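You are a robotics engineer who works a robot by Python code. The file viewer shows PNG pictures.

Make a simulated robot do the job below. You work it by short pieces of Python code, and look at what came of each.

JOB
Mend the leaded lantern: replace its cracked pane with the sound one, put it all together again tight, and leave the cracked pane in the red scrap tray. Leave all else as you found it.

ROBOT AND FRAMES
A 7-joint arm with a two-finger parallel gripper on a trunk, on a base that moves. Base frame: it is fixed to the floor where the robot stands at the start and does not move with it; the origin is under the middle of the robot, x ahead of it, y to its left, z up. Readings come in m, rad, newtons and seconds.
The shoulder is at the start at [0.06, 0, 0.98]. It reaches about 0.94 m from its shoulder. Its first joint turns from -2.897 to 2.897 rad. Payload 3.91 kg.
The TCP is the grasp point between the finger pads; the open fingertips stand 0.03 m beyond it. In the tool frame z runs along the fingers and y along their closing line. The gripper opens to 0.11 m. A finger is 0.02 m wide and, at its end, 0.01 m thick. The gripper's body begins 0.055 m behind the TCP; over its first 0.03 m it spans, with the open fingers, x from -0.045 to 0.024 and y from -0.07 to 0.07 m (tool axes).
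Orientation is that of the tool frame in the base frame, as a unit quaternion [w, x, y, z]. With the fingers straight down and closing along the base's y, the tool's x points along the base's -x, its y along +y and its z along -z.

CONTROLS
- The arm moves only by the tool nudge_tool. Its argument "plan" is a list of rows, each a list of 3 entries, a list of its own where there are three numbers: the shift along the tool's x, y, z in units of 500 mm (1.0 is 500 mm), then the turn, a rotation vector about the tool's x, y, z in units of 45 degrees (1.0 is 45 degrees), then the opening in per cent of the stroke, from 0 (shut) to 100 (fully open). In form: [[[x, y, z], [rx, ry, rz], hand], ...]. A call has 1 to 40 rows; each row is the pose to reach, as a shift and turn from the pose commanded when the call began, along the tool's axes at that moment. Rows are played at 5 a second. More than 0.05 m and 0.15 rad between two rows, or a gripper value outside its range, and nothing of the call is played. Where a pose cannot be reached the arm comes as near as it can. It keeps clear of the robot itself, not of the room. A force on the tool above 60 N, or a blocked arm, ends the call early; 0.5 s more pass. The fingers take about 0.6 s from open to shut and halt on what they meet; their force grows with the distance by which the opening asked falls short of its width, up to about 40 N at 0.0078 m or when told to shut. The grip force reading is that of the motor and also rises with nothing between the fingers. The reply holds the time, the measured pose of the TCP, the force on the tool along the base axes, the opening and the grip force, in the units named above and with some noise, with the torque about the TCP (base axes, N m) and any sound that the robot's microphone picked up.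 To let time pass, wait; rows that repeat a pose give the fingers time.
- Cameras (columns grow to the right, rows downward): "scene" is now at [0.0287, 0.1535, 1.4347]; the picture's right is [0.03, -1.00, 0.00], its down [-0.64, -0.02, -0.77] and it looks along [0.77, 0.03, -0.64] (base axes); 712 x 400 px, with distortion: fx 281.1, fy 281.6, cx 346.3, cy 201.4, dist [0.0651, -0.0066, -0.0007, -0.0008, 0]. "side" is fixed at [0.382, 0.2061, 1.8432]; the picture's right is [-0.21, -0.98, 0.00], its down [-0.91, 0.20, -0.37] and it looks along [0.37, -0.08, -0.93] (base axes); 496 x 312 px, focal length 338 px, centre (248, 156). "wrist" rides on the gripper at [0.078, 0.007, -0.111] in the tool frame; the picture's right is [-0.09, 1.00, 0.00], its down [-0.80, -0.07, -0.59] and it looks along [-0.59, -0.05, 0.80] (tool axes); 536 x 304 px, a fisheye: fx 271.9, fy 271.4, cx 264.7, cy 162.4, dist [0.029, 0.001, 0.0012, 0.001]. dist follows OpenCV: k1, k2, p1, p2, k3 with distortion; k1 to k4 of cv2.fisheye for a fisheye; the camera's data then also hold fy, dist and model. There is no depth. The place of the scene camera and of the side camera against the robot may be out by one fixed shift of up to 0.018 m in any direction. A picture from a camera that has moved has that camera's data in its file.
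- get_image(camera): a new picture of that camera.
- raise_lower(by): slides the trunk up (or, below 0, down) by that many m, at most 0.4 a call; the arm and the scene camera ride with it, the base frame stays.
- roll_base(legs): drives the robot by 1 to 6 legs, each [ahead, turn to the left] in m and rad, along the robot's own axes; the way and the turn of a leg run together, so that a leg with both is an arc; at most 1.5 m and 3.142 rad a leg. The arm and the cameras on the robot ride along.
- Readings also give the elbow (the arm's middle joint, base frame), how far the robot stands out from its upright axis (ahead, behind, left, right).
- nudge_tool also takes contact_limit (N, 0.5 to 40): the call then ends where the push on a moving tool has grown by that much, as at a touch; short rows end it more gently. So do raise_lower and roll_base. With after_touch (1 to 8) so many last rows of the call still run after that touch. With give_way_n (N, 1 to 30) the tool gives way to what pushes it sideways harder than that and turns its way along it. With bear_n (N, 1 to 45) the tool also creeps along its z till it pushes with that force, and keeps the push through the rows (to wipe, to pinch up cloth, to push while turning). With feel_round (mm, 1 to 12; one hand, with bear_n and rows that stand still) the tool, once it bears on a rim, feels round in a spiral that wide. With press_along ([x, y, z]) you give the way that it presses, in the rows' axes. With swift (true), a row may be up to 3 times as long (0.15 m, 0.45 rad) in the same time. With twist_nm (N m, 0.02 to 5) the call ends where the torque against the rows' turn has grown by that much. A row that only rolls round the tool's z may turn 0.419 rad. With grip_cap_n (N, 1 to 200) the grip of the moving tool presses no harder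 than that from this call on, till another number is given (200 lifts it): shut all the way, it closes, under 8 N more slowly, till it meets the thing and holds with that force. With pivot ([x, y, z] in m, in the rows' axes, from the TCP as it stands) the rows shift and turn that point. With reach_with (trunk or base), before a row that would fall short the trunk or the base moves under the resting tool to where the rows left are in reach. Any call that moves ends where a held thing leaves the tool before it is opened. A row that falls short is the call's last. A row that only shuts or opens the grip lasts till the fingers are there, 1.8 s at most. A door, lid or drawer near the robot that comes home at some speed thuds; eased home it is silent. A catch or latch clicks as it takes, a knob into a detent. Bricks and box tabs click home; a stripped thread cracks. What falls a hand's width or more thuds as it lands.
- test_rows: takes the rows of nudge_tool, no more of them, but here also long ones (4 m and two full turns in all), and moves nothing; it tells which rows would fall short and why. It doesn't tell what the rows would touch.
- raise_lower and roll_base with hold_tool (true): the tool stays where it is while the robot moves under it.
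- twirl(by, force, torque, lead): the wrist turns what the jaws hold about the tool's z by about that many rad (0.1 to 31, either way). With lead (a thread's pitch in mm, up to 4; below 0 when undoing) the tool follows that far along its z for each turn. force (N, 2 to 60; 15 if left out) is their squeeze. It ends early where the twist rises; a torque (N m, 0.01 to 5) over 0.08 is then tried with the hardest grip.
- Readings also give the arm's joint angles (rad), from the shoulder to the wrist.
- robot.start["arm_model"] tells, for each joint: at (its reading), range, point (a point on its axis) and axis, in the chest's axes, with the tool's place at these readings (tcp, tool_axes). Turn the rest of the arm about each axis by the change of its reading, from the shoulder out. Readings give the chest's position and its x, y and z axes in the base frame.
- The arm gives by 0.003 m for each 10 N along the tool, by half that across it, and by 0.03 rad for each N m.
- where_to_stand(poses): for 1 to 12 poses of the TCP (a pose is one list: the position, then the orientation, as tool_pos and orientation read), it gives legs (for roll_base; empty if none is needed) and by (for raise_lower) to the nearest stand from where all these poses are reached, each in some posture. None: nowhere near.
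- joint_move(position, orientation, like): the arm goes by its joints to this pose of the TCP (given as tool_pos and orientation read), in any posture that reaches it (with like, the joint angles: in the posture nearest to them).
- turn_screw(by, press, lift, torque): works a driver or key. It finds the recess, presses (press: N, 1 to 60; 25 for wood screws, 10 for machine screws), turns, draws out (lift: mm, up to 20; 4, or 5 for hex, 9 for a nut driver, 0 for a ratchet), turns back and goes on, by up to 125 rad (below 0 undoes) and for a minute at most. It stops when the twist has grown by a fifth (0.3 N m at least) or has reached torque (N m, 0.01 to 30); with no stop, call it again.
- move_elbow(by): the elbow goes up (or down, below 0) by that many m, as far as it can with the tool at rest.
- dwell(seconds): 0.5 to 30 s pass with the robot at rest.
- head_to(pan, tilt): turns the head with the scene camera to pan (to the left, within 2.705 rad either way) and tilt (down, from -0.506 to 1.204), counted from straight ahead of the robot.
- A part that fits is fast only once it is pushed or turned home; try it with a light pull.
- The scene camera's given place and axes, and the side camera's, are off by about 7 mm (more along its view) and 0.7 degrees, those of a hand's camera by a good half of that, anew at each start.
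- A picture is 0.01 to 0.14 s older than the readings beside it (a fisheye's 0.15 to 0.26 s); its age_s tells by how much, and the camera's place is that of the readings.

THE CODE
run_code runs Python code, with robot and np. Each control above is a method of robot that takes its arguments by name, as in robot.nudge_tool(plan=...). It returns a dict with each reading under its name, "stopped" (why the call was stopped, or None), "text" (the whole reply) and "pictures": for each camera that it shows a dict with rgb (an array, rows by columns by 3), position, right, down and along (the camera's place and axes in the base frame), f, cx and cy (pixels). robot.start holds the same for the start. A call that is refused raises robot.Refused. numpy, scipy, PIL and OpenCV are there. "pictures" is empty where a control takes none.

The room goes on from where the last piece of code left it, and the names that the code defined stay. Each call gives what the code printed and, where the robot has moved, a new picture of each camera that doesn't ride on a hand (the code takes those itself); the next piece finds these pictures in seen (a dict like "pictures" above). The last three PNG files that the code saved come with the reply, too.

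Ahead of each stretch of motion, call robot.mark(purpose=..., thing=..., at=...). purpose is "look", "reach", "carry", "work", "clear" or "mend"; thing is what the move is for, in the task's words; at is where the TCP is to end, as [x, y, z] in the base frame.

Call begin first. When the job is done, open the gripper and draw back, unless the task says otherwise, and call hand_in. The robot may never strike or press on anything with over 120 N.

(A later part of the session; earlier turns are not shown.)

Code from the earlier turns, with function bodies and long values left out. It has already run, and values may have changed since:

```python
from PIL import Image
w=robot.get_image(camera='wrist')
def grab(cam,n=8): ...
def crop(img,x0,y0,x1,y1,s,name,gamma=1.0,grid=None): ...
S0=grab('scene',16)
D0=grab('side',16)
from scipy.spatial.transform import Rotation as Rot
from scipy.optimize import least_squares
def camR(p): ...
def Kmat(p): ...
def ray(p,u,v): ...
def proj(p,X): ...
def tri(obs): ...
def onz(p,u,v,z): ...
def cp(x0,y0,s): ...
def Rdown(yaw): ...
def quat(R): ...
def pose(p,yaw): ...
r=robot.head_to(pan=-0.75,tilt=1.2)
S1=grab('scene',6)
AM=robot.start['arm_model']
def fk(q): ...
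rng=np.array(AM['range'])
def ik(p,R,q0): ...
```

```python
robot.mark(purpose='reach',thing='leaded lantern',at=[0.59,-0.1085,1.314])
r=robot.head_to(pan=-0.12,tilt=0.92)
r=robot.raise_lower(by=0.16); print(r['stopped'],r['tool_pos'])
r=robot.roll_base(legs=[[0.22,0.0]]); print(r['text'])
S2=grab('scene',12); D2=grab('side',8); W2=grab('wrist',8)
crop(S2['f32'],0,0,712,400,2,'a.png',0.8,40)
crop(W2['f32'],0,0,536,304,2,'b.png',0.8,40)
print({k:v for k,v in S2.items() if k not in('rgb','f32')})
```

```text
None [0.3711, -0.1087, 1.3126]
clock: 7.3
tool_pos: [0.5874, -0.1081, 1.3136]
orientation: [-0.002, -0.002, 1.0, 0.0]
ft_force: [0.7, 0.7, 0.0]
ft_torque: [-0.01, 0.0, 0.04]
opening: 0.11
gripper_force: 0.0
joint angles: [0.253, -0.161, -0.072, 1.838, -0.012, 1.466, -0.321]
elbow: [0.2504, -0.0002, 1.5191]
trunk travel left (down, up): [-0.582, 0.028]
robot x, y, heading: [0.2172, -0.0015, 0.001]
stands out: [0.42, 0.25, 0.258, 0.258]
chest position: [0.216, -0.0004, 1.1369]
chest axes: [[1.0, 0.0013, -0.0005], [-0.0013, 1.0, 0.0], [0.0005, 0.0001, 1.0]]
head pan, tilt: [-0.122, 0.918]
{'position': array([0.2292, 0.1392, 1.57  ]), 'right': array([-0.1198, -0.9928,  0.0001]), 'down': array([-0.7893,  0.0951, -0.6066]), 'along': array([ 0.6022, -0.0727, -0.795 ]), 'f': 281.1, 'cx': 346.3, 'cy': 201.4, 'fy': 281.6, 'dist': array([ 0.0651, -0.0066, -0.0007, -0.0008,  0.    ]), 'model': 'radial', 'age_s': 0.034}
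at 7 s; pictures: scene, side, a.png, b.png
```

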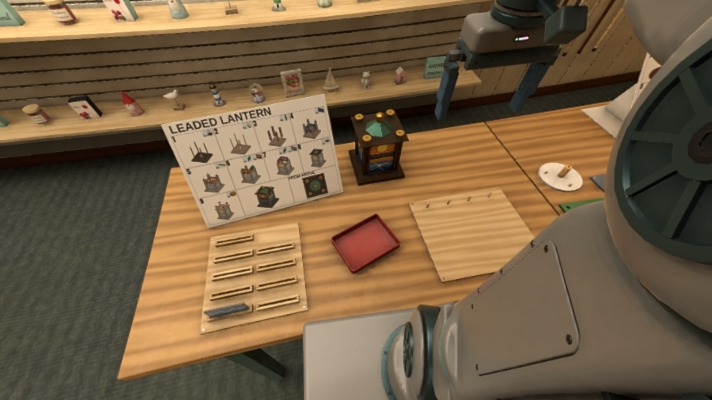

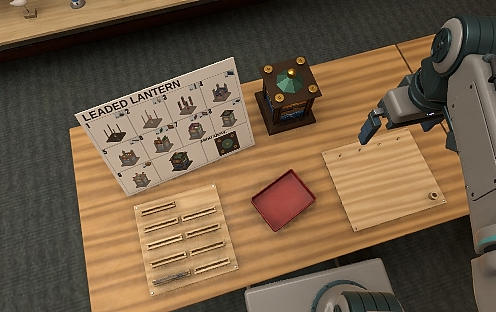

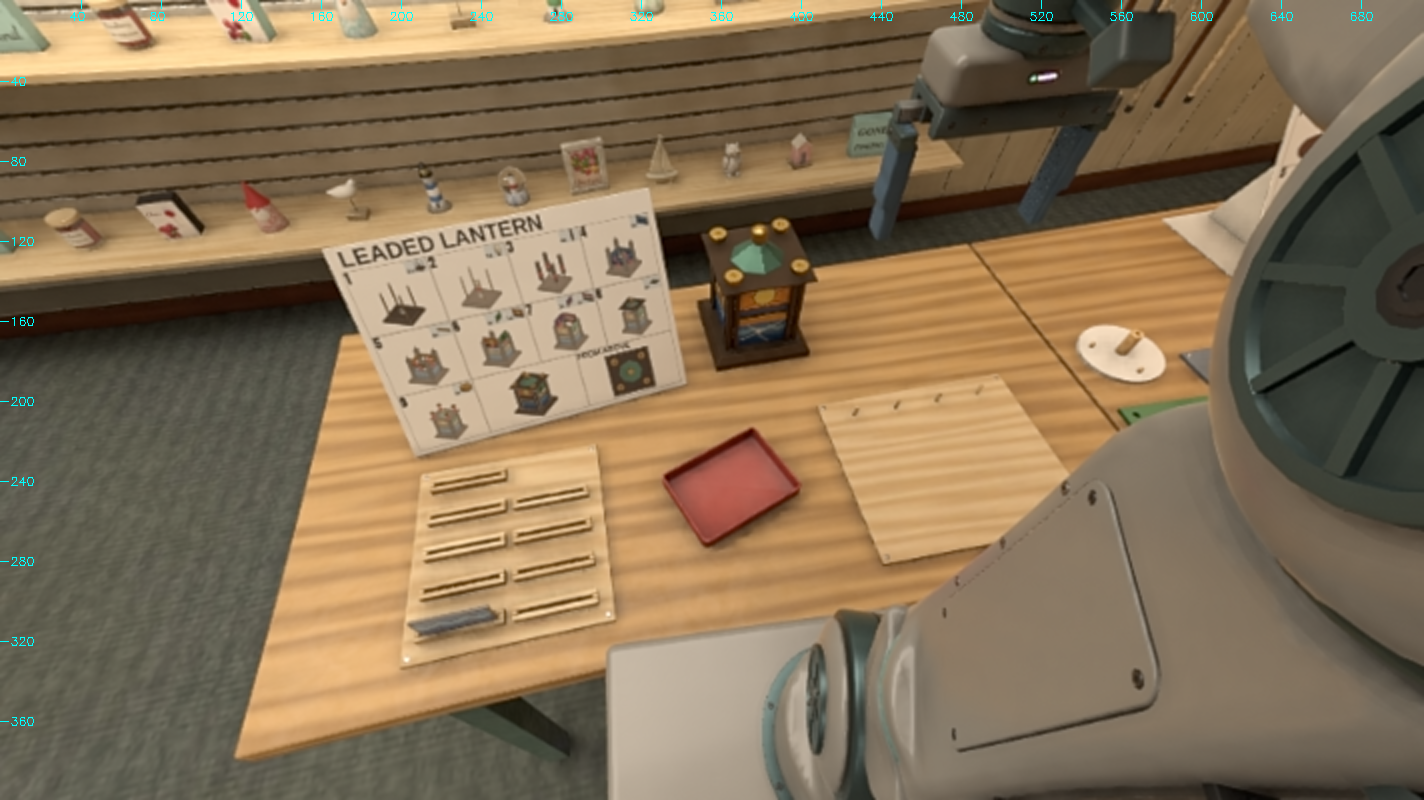

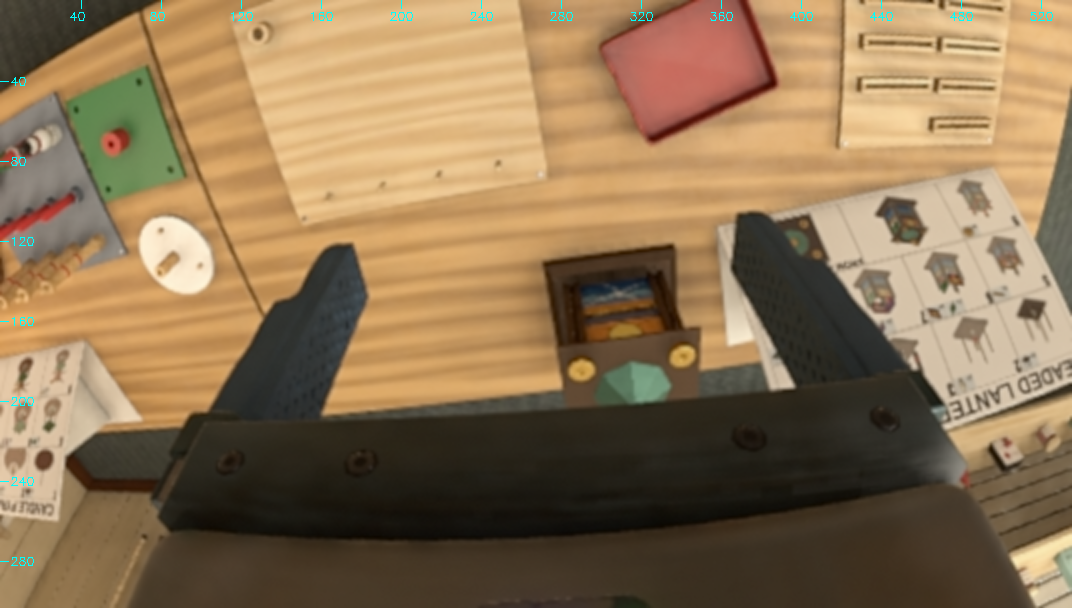

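```python
from scipy.spatial.transform import Slerp
ST={'r':r}
LOG=[]
def Rq(o): return Rot.from_quat([o[1],o[2],o[3],o[0]]).as_matrix()
def cur():
    r=ST['r']; return np.array(r['tool_pos'],float),Rq(r['orientation'])
def yawof(R): return float(np.arctan2(-R[1,0],-R[0,0]))
def brief(r,tag=''):
    R=Rq(r['orientation'])
    print(tag,'t',r['clock'],'stop',r['stopped'],'p',r['tool_pos'],'yaw %.3f'%yawof(R),'z-axis',R[:2,2].round(3),'F',r['ft_force'],'T',r['ft_torque'],'open',r['opening'],'g',r['gripper_force'],'q7',r['joint angles'][6])
    known=set(robot.start.keys())
    ex={k:v for k,v in r.items() if k not in known}
    if ex: print('   extra',ex)
def do(fn,tag='',**kw):
    r=fn(**kw); ST['r']=r; LOG.append((tag,{k:v for k,v in r.items() if k!='pictures'})); brief(r,tag); return r
def mkrows(poses,p0,R0):
    rows=[]
    for p,R,o in poses:
        s=R0.T@(np.array(p)-p0)/0.5
        rv=Rot.from_matrix(R0.T@R).as_rotvec()/(np.pi/4)
        rows.append([[float(x) for x in s],[float(x) for x in rv],float(np.clip(o/0.11*100,0,100))])
    return rows
HAND={'o':0.11}
def path(wps,v=0.2,w=0.65,blend=0.03,ease=True):
    """wps: list of (pos,R or None,opening or None). Returns poses at 5 Hz on a rounded path."""
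    p0,R0=cur(); P=[p0];Rs=[R0];O=[HAND['o']]
    for p,R,o in wps:
        P.append(np.array(p,float));Rs.append(Rs[-1] if R is None else R);O.append(O[-1] if o is None else o)
    T=[0]
    for i in range(1,len(P)):
        a=np.linalg.norm(Rot.from_matrix(Rs[i-1].T@Rs[i]).as_rotvec())
        T.append(T[-1]+max(np.linalg.norm(P[i]-P[i-1])/v,a/w,1e-3))
    T=np.array(T);P=np.array(P);sl=Slerp(T,Rot.from_matrix(np.array(Rs)))
    def pos(t): return np.array([np.interp(t,T,P[:,k]) for k in range(3)])
    def rpos(t):
        for i in range(1,len(T)-1):
            b=min(blend/v,(T[i]-T[i-1])/2,(T[i+1]-T[i])/2)
            if b>0 and abs(t-T[i])<b:
                s=(t-T[i]+b)/(2*b); return (1-s)**2*pos(T[i]-b)+2*s*(1-s)*P[i]+s*s*pos(T[i]+b)
        return pos(t)
    ta=0.4 if ease else 0.0
    n=max(int(np.ceil((T[-1]+ta)/0.2)),2); Tt=n*0.2; ta=min(ta,Tt/2)
    out=[]
    for k in range(1,n+1):
        t=k*0.2
        if ta>0:
            vm=T[-1]/(Tt-ta)
            s=vm*t*t/(2*ta) if t<ta else (vm*(t-ta/2) if t<Tt-ta else T[-1]-vm*(Tt-t)**2/(2*ta))
        else: s=T[-1]*k/n
        s=min(max(s,0),T[-1])
        out.append((rpos(s),sl(s).as_matrix(),float(np.interp(s,T,O))))
    return out
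def go(wps,tag='',v=0.2,w=0.65,blend=0.03,ease=True,hold=0,**kw):
    p0,R0=cur(); ps=path(wps,v,w,blend,ease); ps=ps+[ps[-1]]*hold
    assert len(ps)<=40,len(ps)
    r=do(robot.nudge_tool,tag,plan=mkrows(ps,p0,R0),**kw); HAND['o']=ps[-1][2]; return r
VIEWS={}
def wv(name,n=6):
    p=grab('wrist',n); p['tp'],p['tR']=cur(); p['open']=ST['r']['opening']; VIEWS[name]=p; return p
W2['tp'],W2['tR']=cur(); VIEWS['W2']=W2
robot.mark(purpose='reach',thing='front right thumb nut of the lantern',at=[0.858,-0.086,1.06])
go([([0.79,-0.07,1.15],Rdown(0.08),0.08)],'approach')
W3=wv('W3')
crop(W3['f32'],0,0,536,304,2,'a.png',0.7,40)
crop(W3['f32'],170,30,400,220,6,'b.png',0.6,20)
```

```text
approach t 9.8 stop None p [0.7914, -0.0698, 1.1516] yaw 0.078 z-axis [ 0.002 -0.004] F [0.2, 0.0, 0.2] T [0.02, 0.0, 0.02] open 0.0797 g 0.1 q7 -0.204
   extra {"joints allow a turn about the tool's z of": [4.014, -3.665]}
at 10 s; pictures: scene, side, a.png, b.png
```

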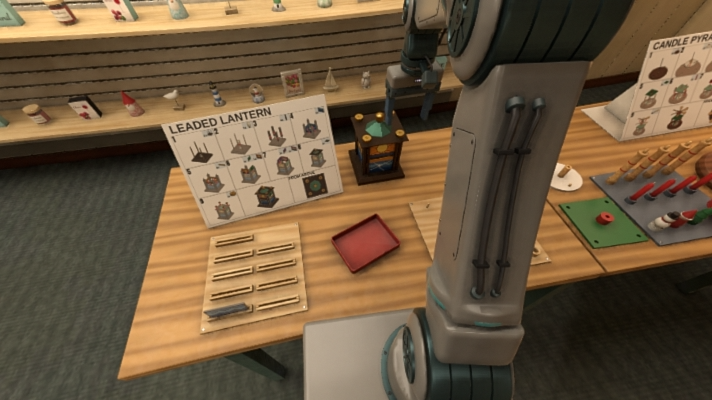

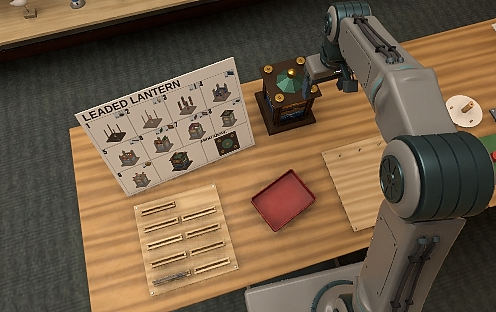

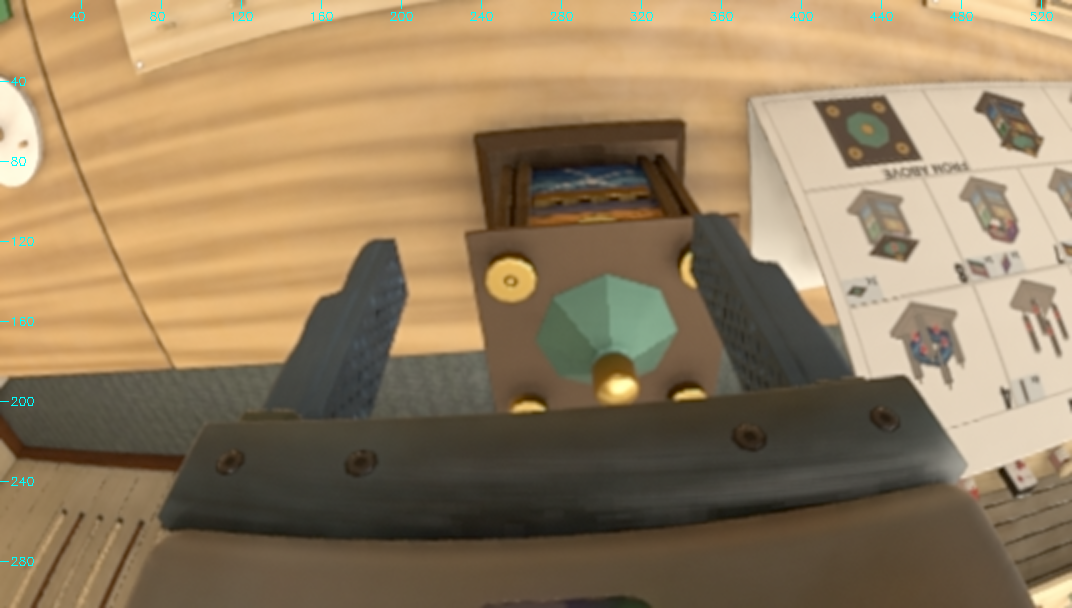

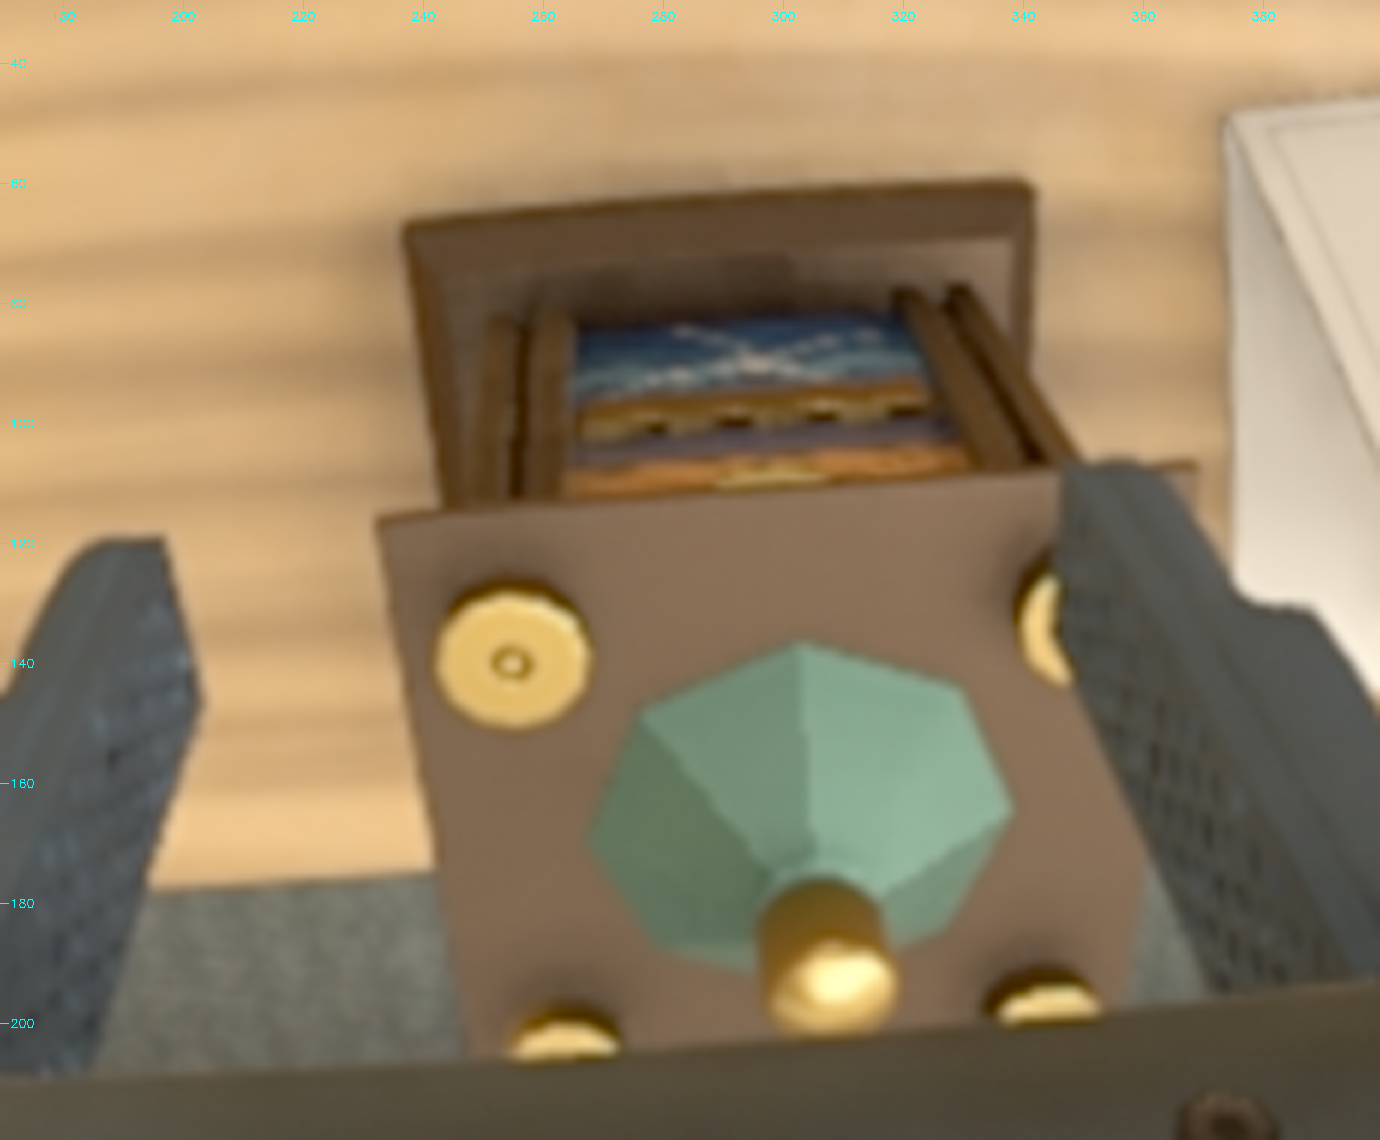

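```python
W0=w['pictures']['wrist']; W0=dict(W0); W0['f32']=W0['rgb'].astype(np.float32); W0['tp']=np.array(robot.start['tool_pos']); W0['tR']=Rq(robot.start['orientation']); VIEWS['W0']=W0
for n in ('W0','W2','W3'):
    p=VIEWS[n]; print(n,p['tR'].T@(p['position']-p['tp']),(p['tR'].T@camR(p)).T.round(4).tolist())
for n,o in (('W2',0.11),('W3',0.0797)):
    p=VIEWS[n]
    pts=[p['tp']+p['tR']@np.array([x,s*o/2,0.03]) for s in(-1,1) for x in(0.01,-0.01)]
    print(n,proj(p,pts))
print(tri([(W2,290.8,185),(W3,254.7,139.8)]))
crop(W2['f32'],255,105,415,215,8,'a.png',0.7,10)
crop(W2['f32'],105,0,290,165,6,'b.png',0.9,10)
crop(W3['f32'],150,90,400,200,5,'c.png',0.7,10)
```

```text
W0 [ 0.0783  0.0081 -0.1118] [[-0.0905, 0.9959, -0.0009], [-0.7991, -0.0731, -0.5969], [-0.5945, -0.0533, 0.8024]]
W2 [ 0.0801  0.007  -0.1135] [[-0.0896, 0.9959, -0.0009], [-0.7985, -0.0723, -0.5976], [-0.5952, -0.0528, 0.8018]]
W3 [ 0.079   0.0074 -0.1126] [[-0.0893, 0.996, -0.001], [-0.8, -0.0723, -0.5957], [-0.5935, -0.0525, 0.8032]]
W2 [[174.1078 121.3228]
 [182.0801 148.1637]
 [355.3266 106.705 ]
 [352.7067 135.224 ]]
W3 [[195.9395 118.45  ]
 [202.8543 146.2095]
 [330.365  107.5187]
 [329.1871 136.5963]]
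(array([ 0.8538, -0.0805,  1.0361]), [0.2, 0.2])
at 10 s; pictures: a.png, b.png, c.png
```

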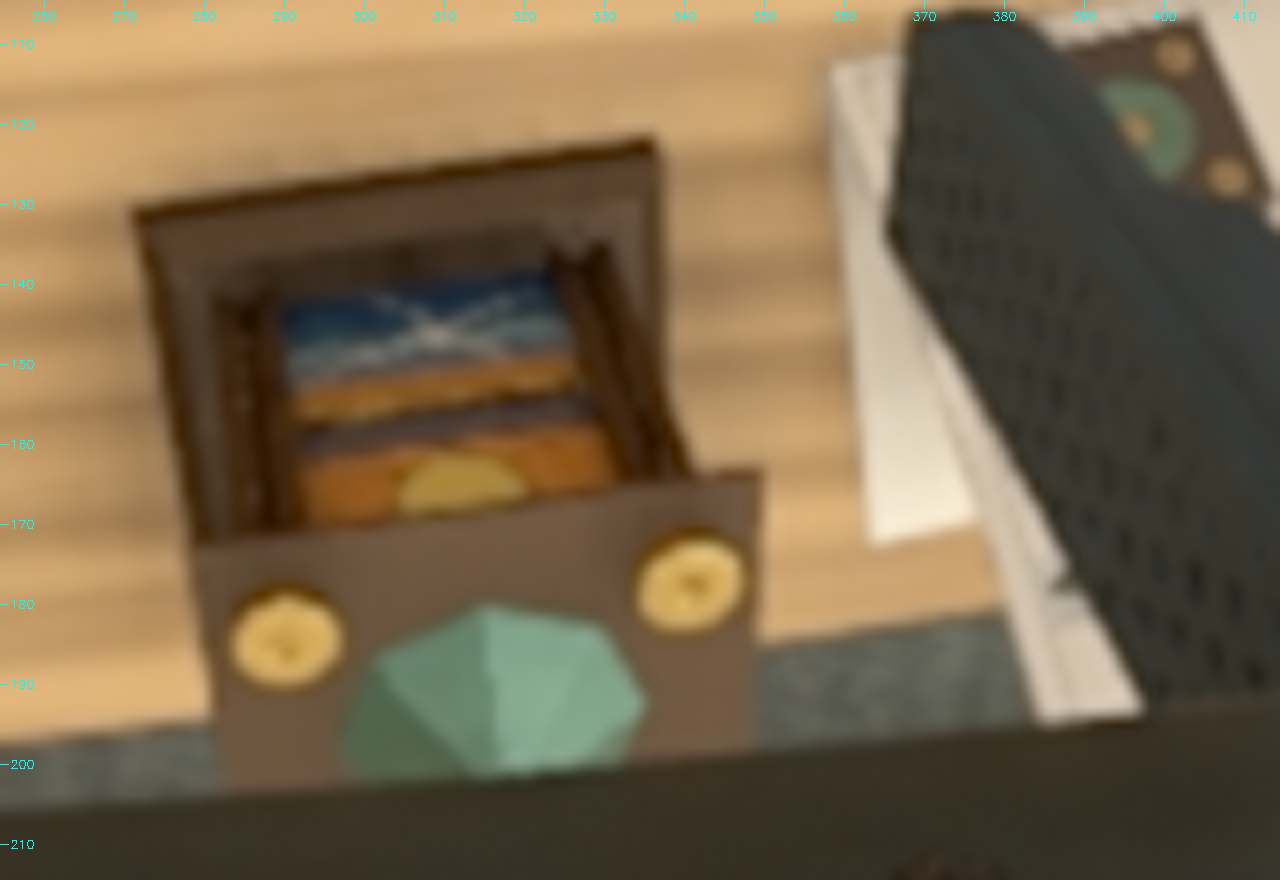

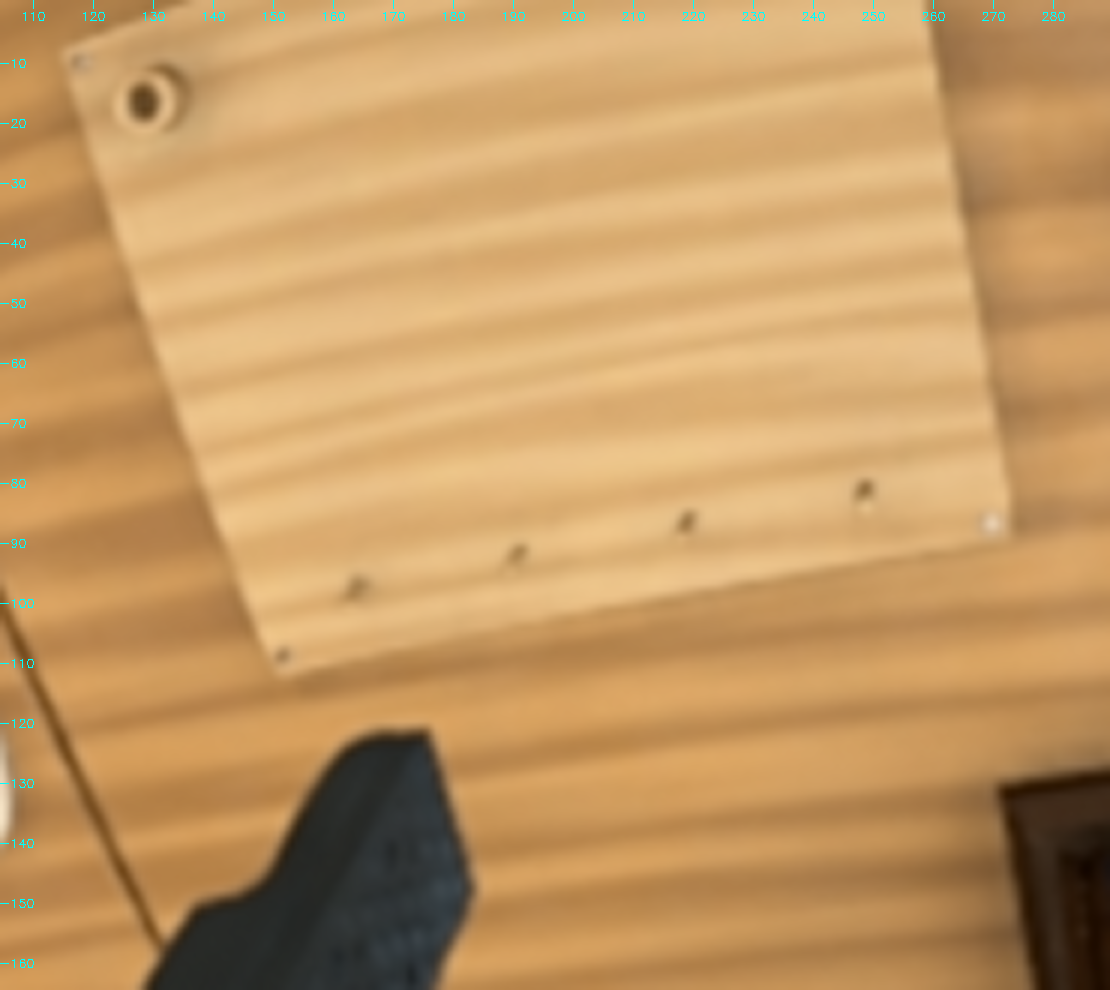

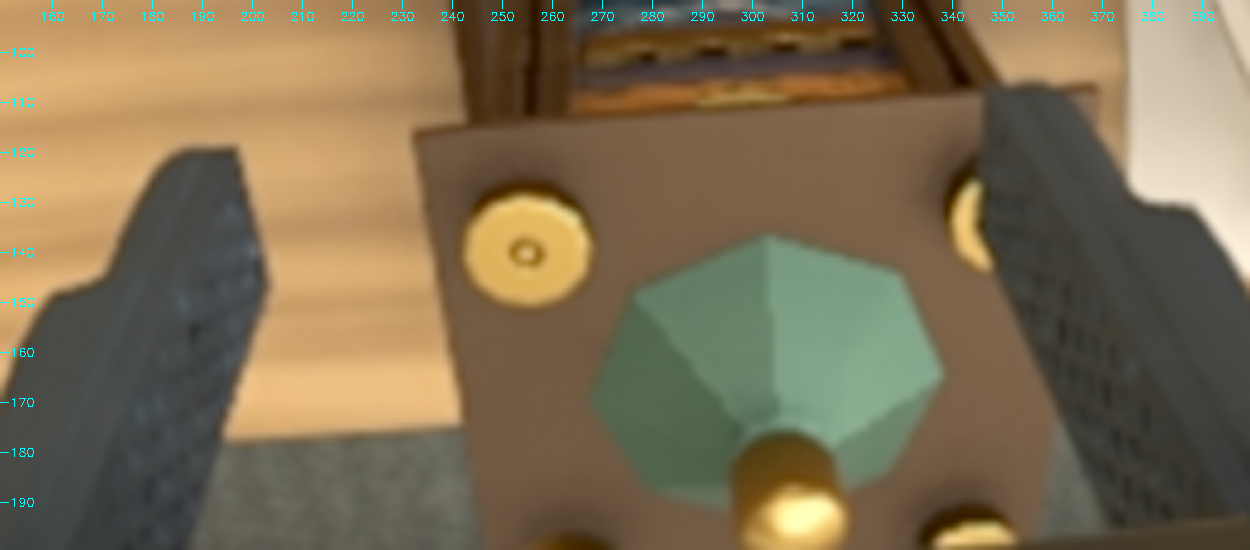

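```python
for i in range(4):
    g=robot.get_image(camera='wrist'); p=g['pictures']['wrist']; print(p['position'],p['along'],p['right'],g['taken'])
print(g['text'])
print(ST['r']['text'])
q=np.array(ST['r']['joint angles']); P_,R_,_=fk(q); print(P_+np.array(ST['r']['chest position']))
def tile(items,name,cols=None):
    ims=[]
    for img,x0,y0,x1,y1,s,g in items:
        crop(img,x0,y0,x1,y1,s,'_t.png',g,10); ims.append(np.array(Image.open('_t.png')))
    import os; os.remove('_t.png')
    cols=cols or len(ims); H=max(i.shape[0] for i in ims);W=max(i.shape[1] for i in ims)
    out=np.zeros((H*((len(ims)+cols-1)//cols),W*cols,3),np.uint8)
    for k,i in enumerate(ims): out[(k//cols)*H:(k//cols)*H+i.shape[0],(k%cols)*W:(k%cols)*W+i.shape[1]]=i
    Image.fromarray(out).save(name)
W0b=W0['f32']
tile([(W2['f32'],150,110,200,160,10,0.6),(W0b,355,95,405,145,10,0.6),(W3['f32'],170,110,220,160,10,0.6),(W3['f32'],335,95,385,145,10,0.6)],'a.png',2)
```

```text
[ 0.7118 -0.0681  1.264 ] [ 0.5975 -0.0092 -0.8019] [ 0.0114  0.9999 -0.0029] 
[ 0.7118 -0.0681  1.264 ] [ 0.5975 -0.0092 -0.8019] [ 0.0114  0.9999 -0.0029] 
[ 0.7118 -0.0681  1.264 ] [ 0.5975 -0.0092 -0.8019] [ 0.0114  0.9999 -0.0029] 
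[ 0.7118 -0.0681  1.264 ] [ 0.5975 -0.0092 -0.8019] [ 0.0114  0.9999 -0.0029] 
taken
clock: 9.8
tool_pos: [0.7914, -0.0698, 1.1516]
orientation: [0.001, -0.039, 0.999, -0.002]
ft_force: [0.2, 0.0, 0.2]
ft_torque: [0.02, 0.0, 0.02]
opening: 0.0797
gripper_force: 0.1
joint angles: [0.143, 0.408, 0.01, 1.602, -0.009, 1.127, -0.204]
elbow: [0.4597, -0.0275, 1.4728]
joints allow a turn about the tool's z of: [4.014, -3.665]
trunk travel left (down, up): [-0.582, 0.028]
robot x, y, heading: [0.2173, -0.0015, 0.001]
stands out: [0.62, 0.25, 0.258, 0.258]
chest position: [0.2157, -0.0004, 1.1369]
chest axes: [[1.0, 0.0012, -0.0002], [-0.0012, 1.0, 0.0], [0.0002, 0.0, 1.0]]
head pan, tilt: [-0.122, 0.918]
[ 0.7901 -0.0715  1.1512]
at 10 s; pictures: a.png
```

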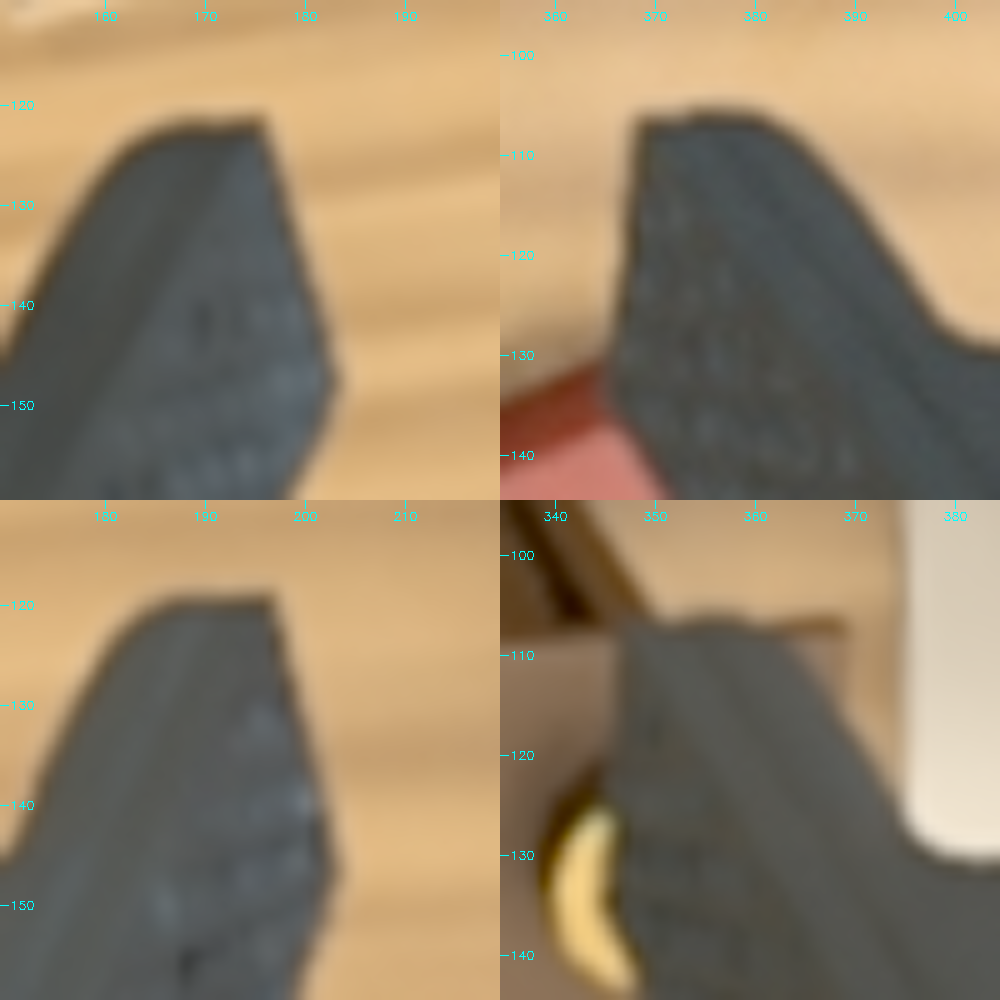

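```python
r=do(robot.dwell,'dwell',seconds=0.5)
W3b=wv('W3b')
p=W3b;print(p['position'],p['age_s'],p['tR'].T@(p['position']-p['tp']),(p['tR'].T@camR(p)).T.round(4).tolist())
tile([(W3b['f32'],170,110,220,160,10,0.6),(W3b['f32'],325,95,375,145,10,0.6),(W3['f32'],228,110,278,160,10,0.6),(W3b['f32'],228,110,278,160,10,0.6)],'a.png',2)
```

```text
dwell t 10.3 stop None p [0.7911, -0.0698, 1.1517] yaw 0.078 z-axis [ 0.002 -0.004] F [0.1, -0.1, -0.3] T [-0.01, 0.02, 0.01] open 0.0797 g 0.1 q7 -0.204
   extra {'mean force': [-0.56, -0.26, 0.1]}
[ 0.7116 -0.0681  1.2641] 0.188 [ 0.0789  0.0074 -0.1126] [[-0.0893, 0.996, -0.0011], [-0.8002, -0.0723, -0.5954], [-0.5932, -0.0524, 0.8034]]
at 10 s; pictures: scene, side, a.png
```

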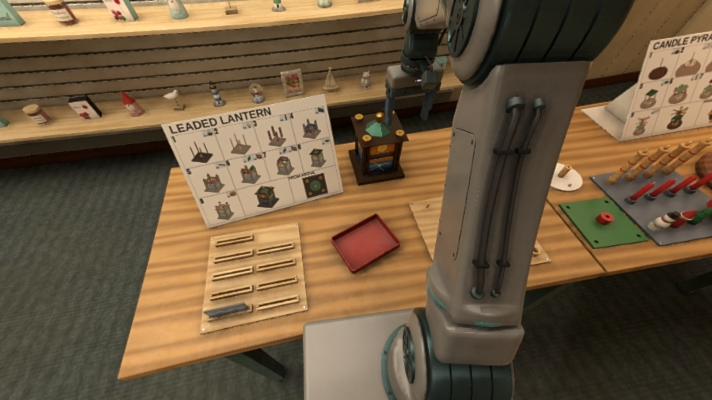

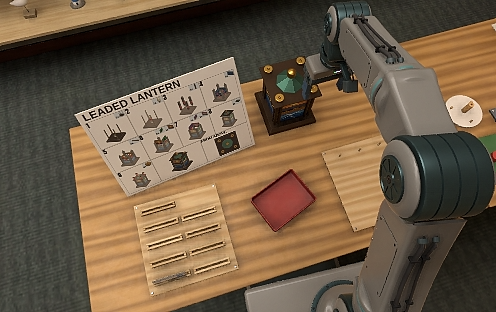

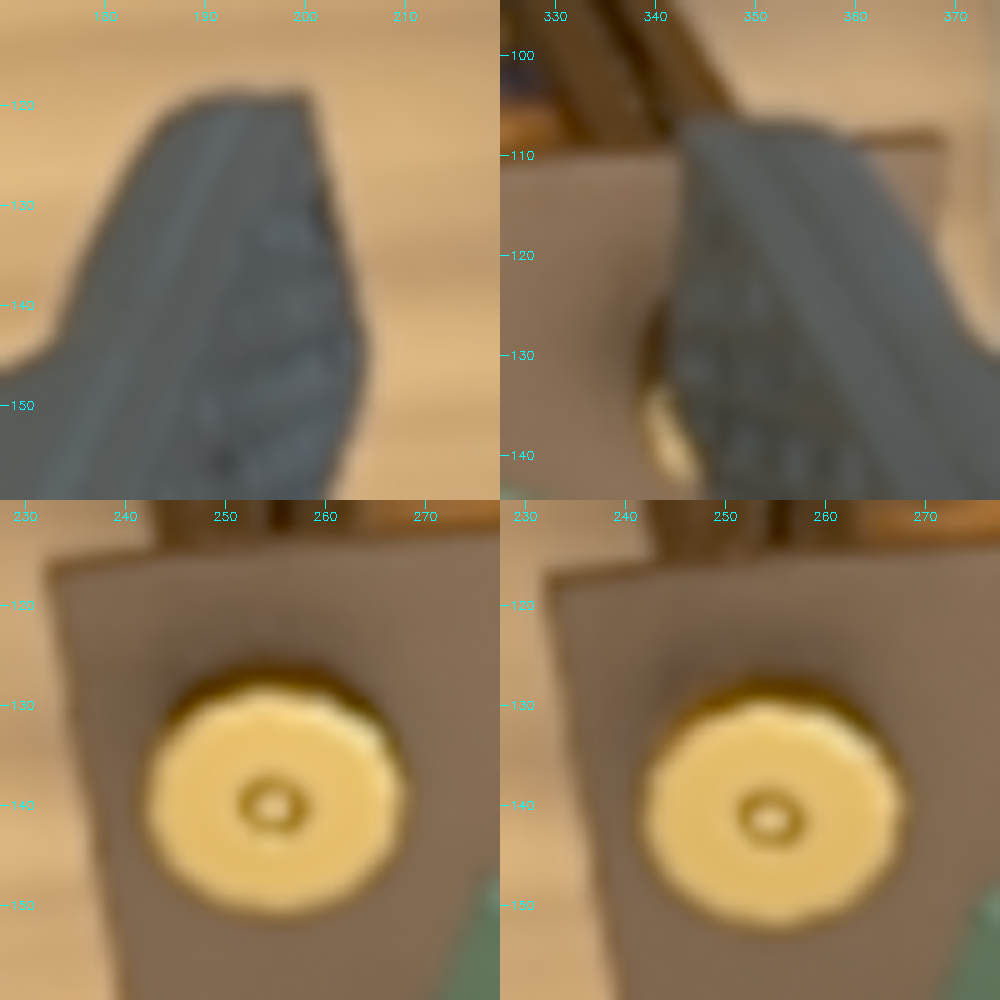

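```python
go([([0.854,-0.082,1.115],Rdown(0.08),0.055)],'above FR',hold=2)
W4=wv('W4')
p=W4;print(p['position'],p['tR'].T@(p['position']-p['tp']),(p['tR'].T@camR(p)).T.round(4).tolist())
crop(W4['f32'],0,0,536,304,2,'a.png',0.7,40)
crop(W4['f32'],200,40,440,210,6,'b.png',0.6,10)
```

```text
above FR t 11.6 stop None p [0.8525, -0.083, 1.1131] yaw 0.076 z-axis [-0.     0.004] F [-0.5, -0.1, -0.5] T [-0.01, 0.0, 0.03] open 0.0548 g 0.0 q7 -0.218
   extra {'mean force': [0.1, -0.15, 0.23], "joints allow a turn about the tool's z of": [3.84, -3.316]}
[ 0.7738 -0.0844  1.2251] [ 0.0786  0.005  -0.112 ] [[-0.0892, 0.996, 0.0021], [-0.8008, -0.0705, -0.5948], [-0.5923, -0.0547, 0.8039]]
at 12 s; pictures: scene, side, a.png, b.png
```

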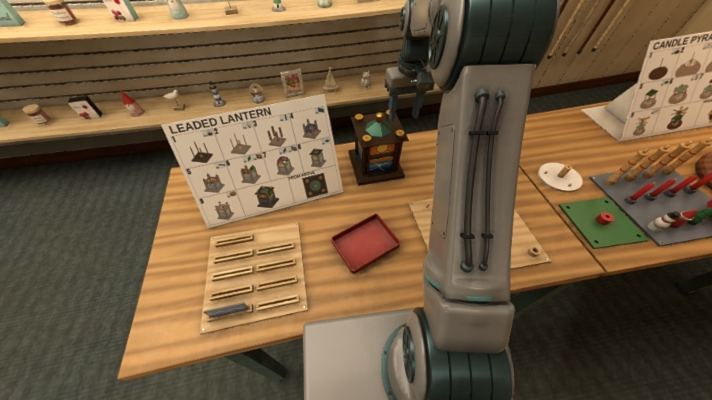

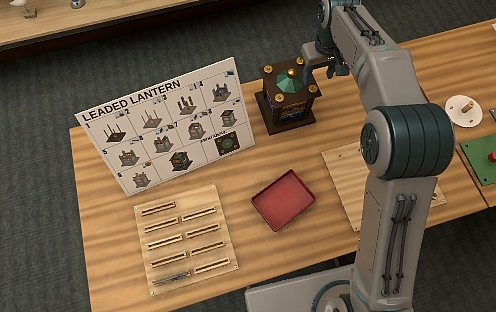

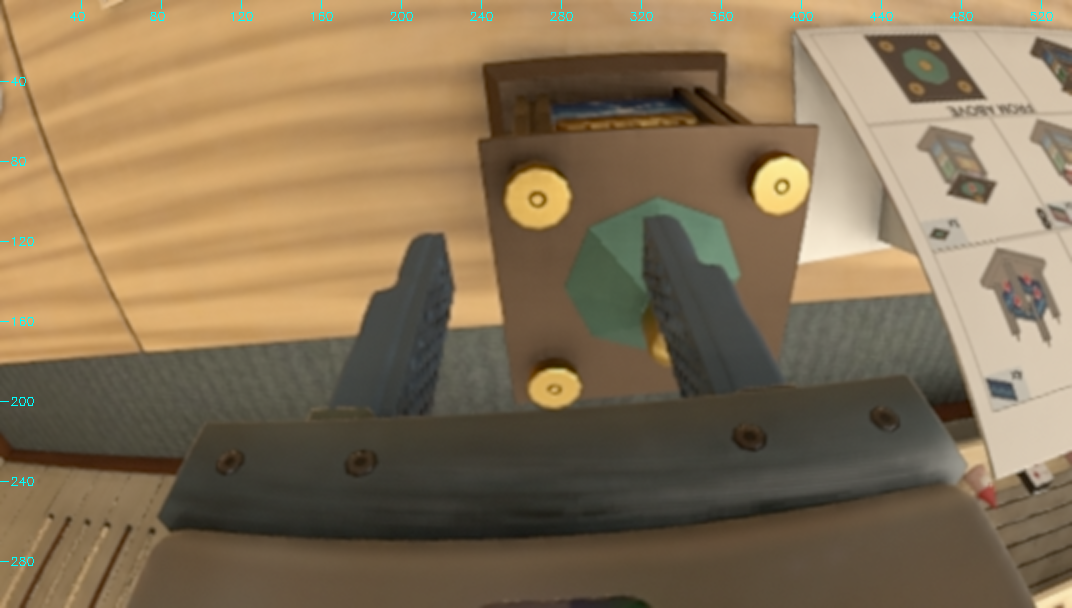

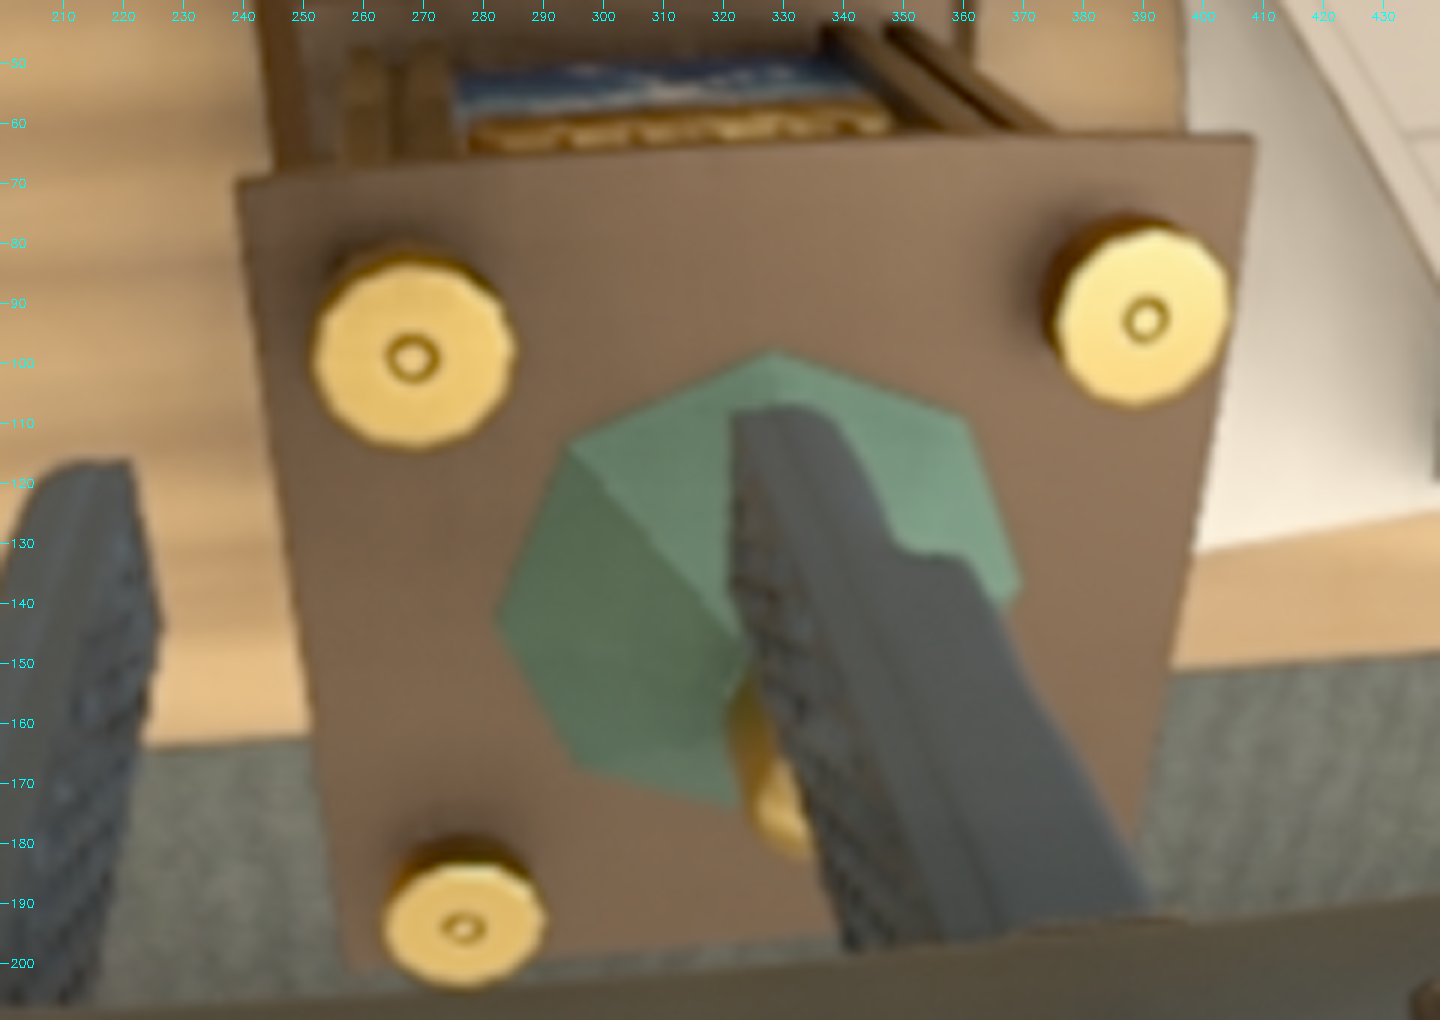

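```python
go([([0.854,-0.082,1.088],Rdown(-1.49),0.045)],'above FR turned',hold=2)
W5=wv('W5')
p=W5;print(p['position'],p['tR'].T@(p['position']-p['tp']),(p['tR'].T@camR(p)).T.round(4).tolist())
crop(W5['f32'],0,0,536,304,2,'a.png',0.7,40)
crop(W5['f32'],200,0,460,170,6,'b.png',0.6,10)
```

```text
above FR turned t 15.1 stop None p [0.8521, -0.0807, 1.0886] yaw -1.487 z-axis [0.003 0.003] F [-0.6, -0.9, 0.4] T [-0.03, 0.0, 0.0] open 0.046 g 0.2 q7 1.19
   extra {'mean force': [-0.03, 0.29, 0.04], "joints allow a turn about the tool's z of": [2.269, -4.887]}
[ 0.8548 -0.0022  1.2002] [ 0.0783  0.0096 -0.1114] [[-0.0873, 0.9962, 0.0001], [-0.8006, -0.0701, -0.5951], [-0.5928, -0.0521, 0.8036]]
at 15 s; pictures: scene, side, a.png, b.png
```

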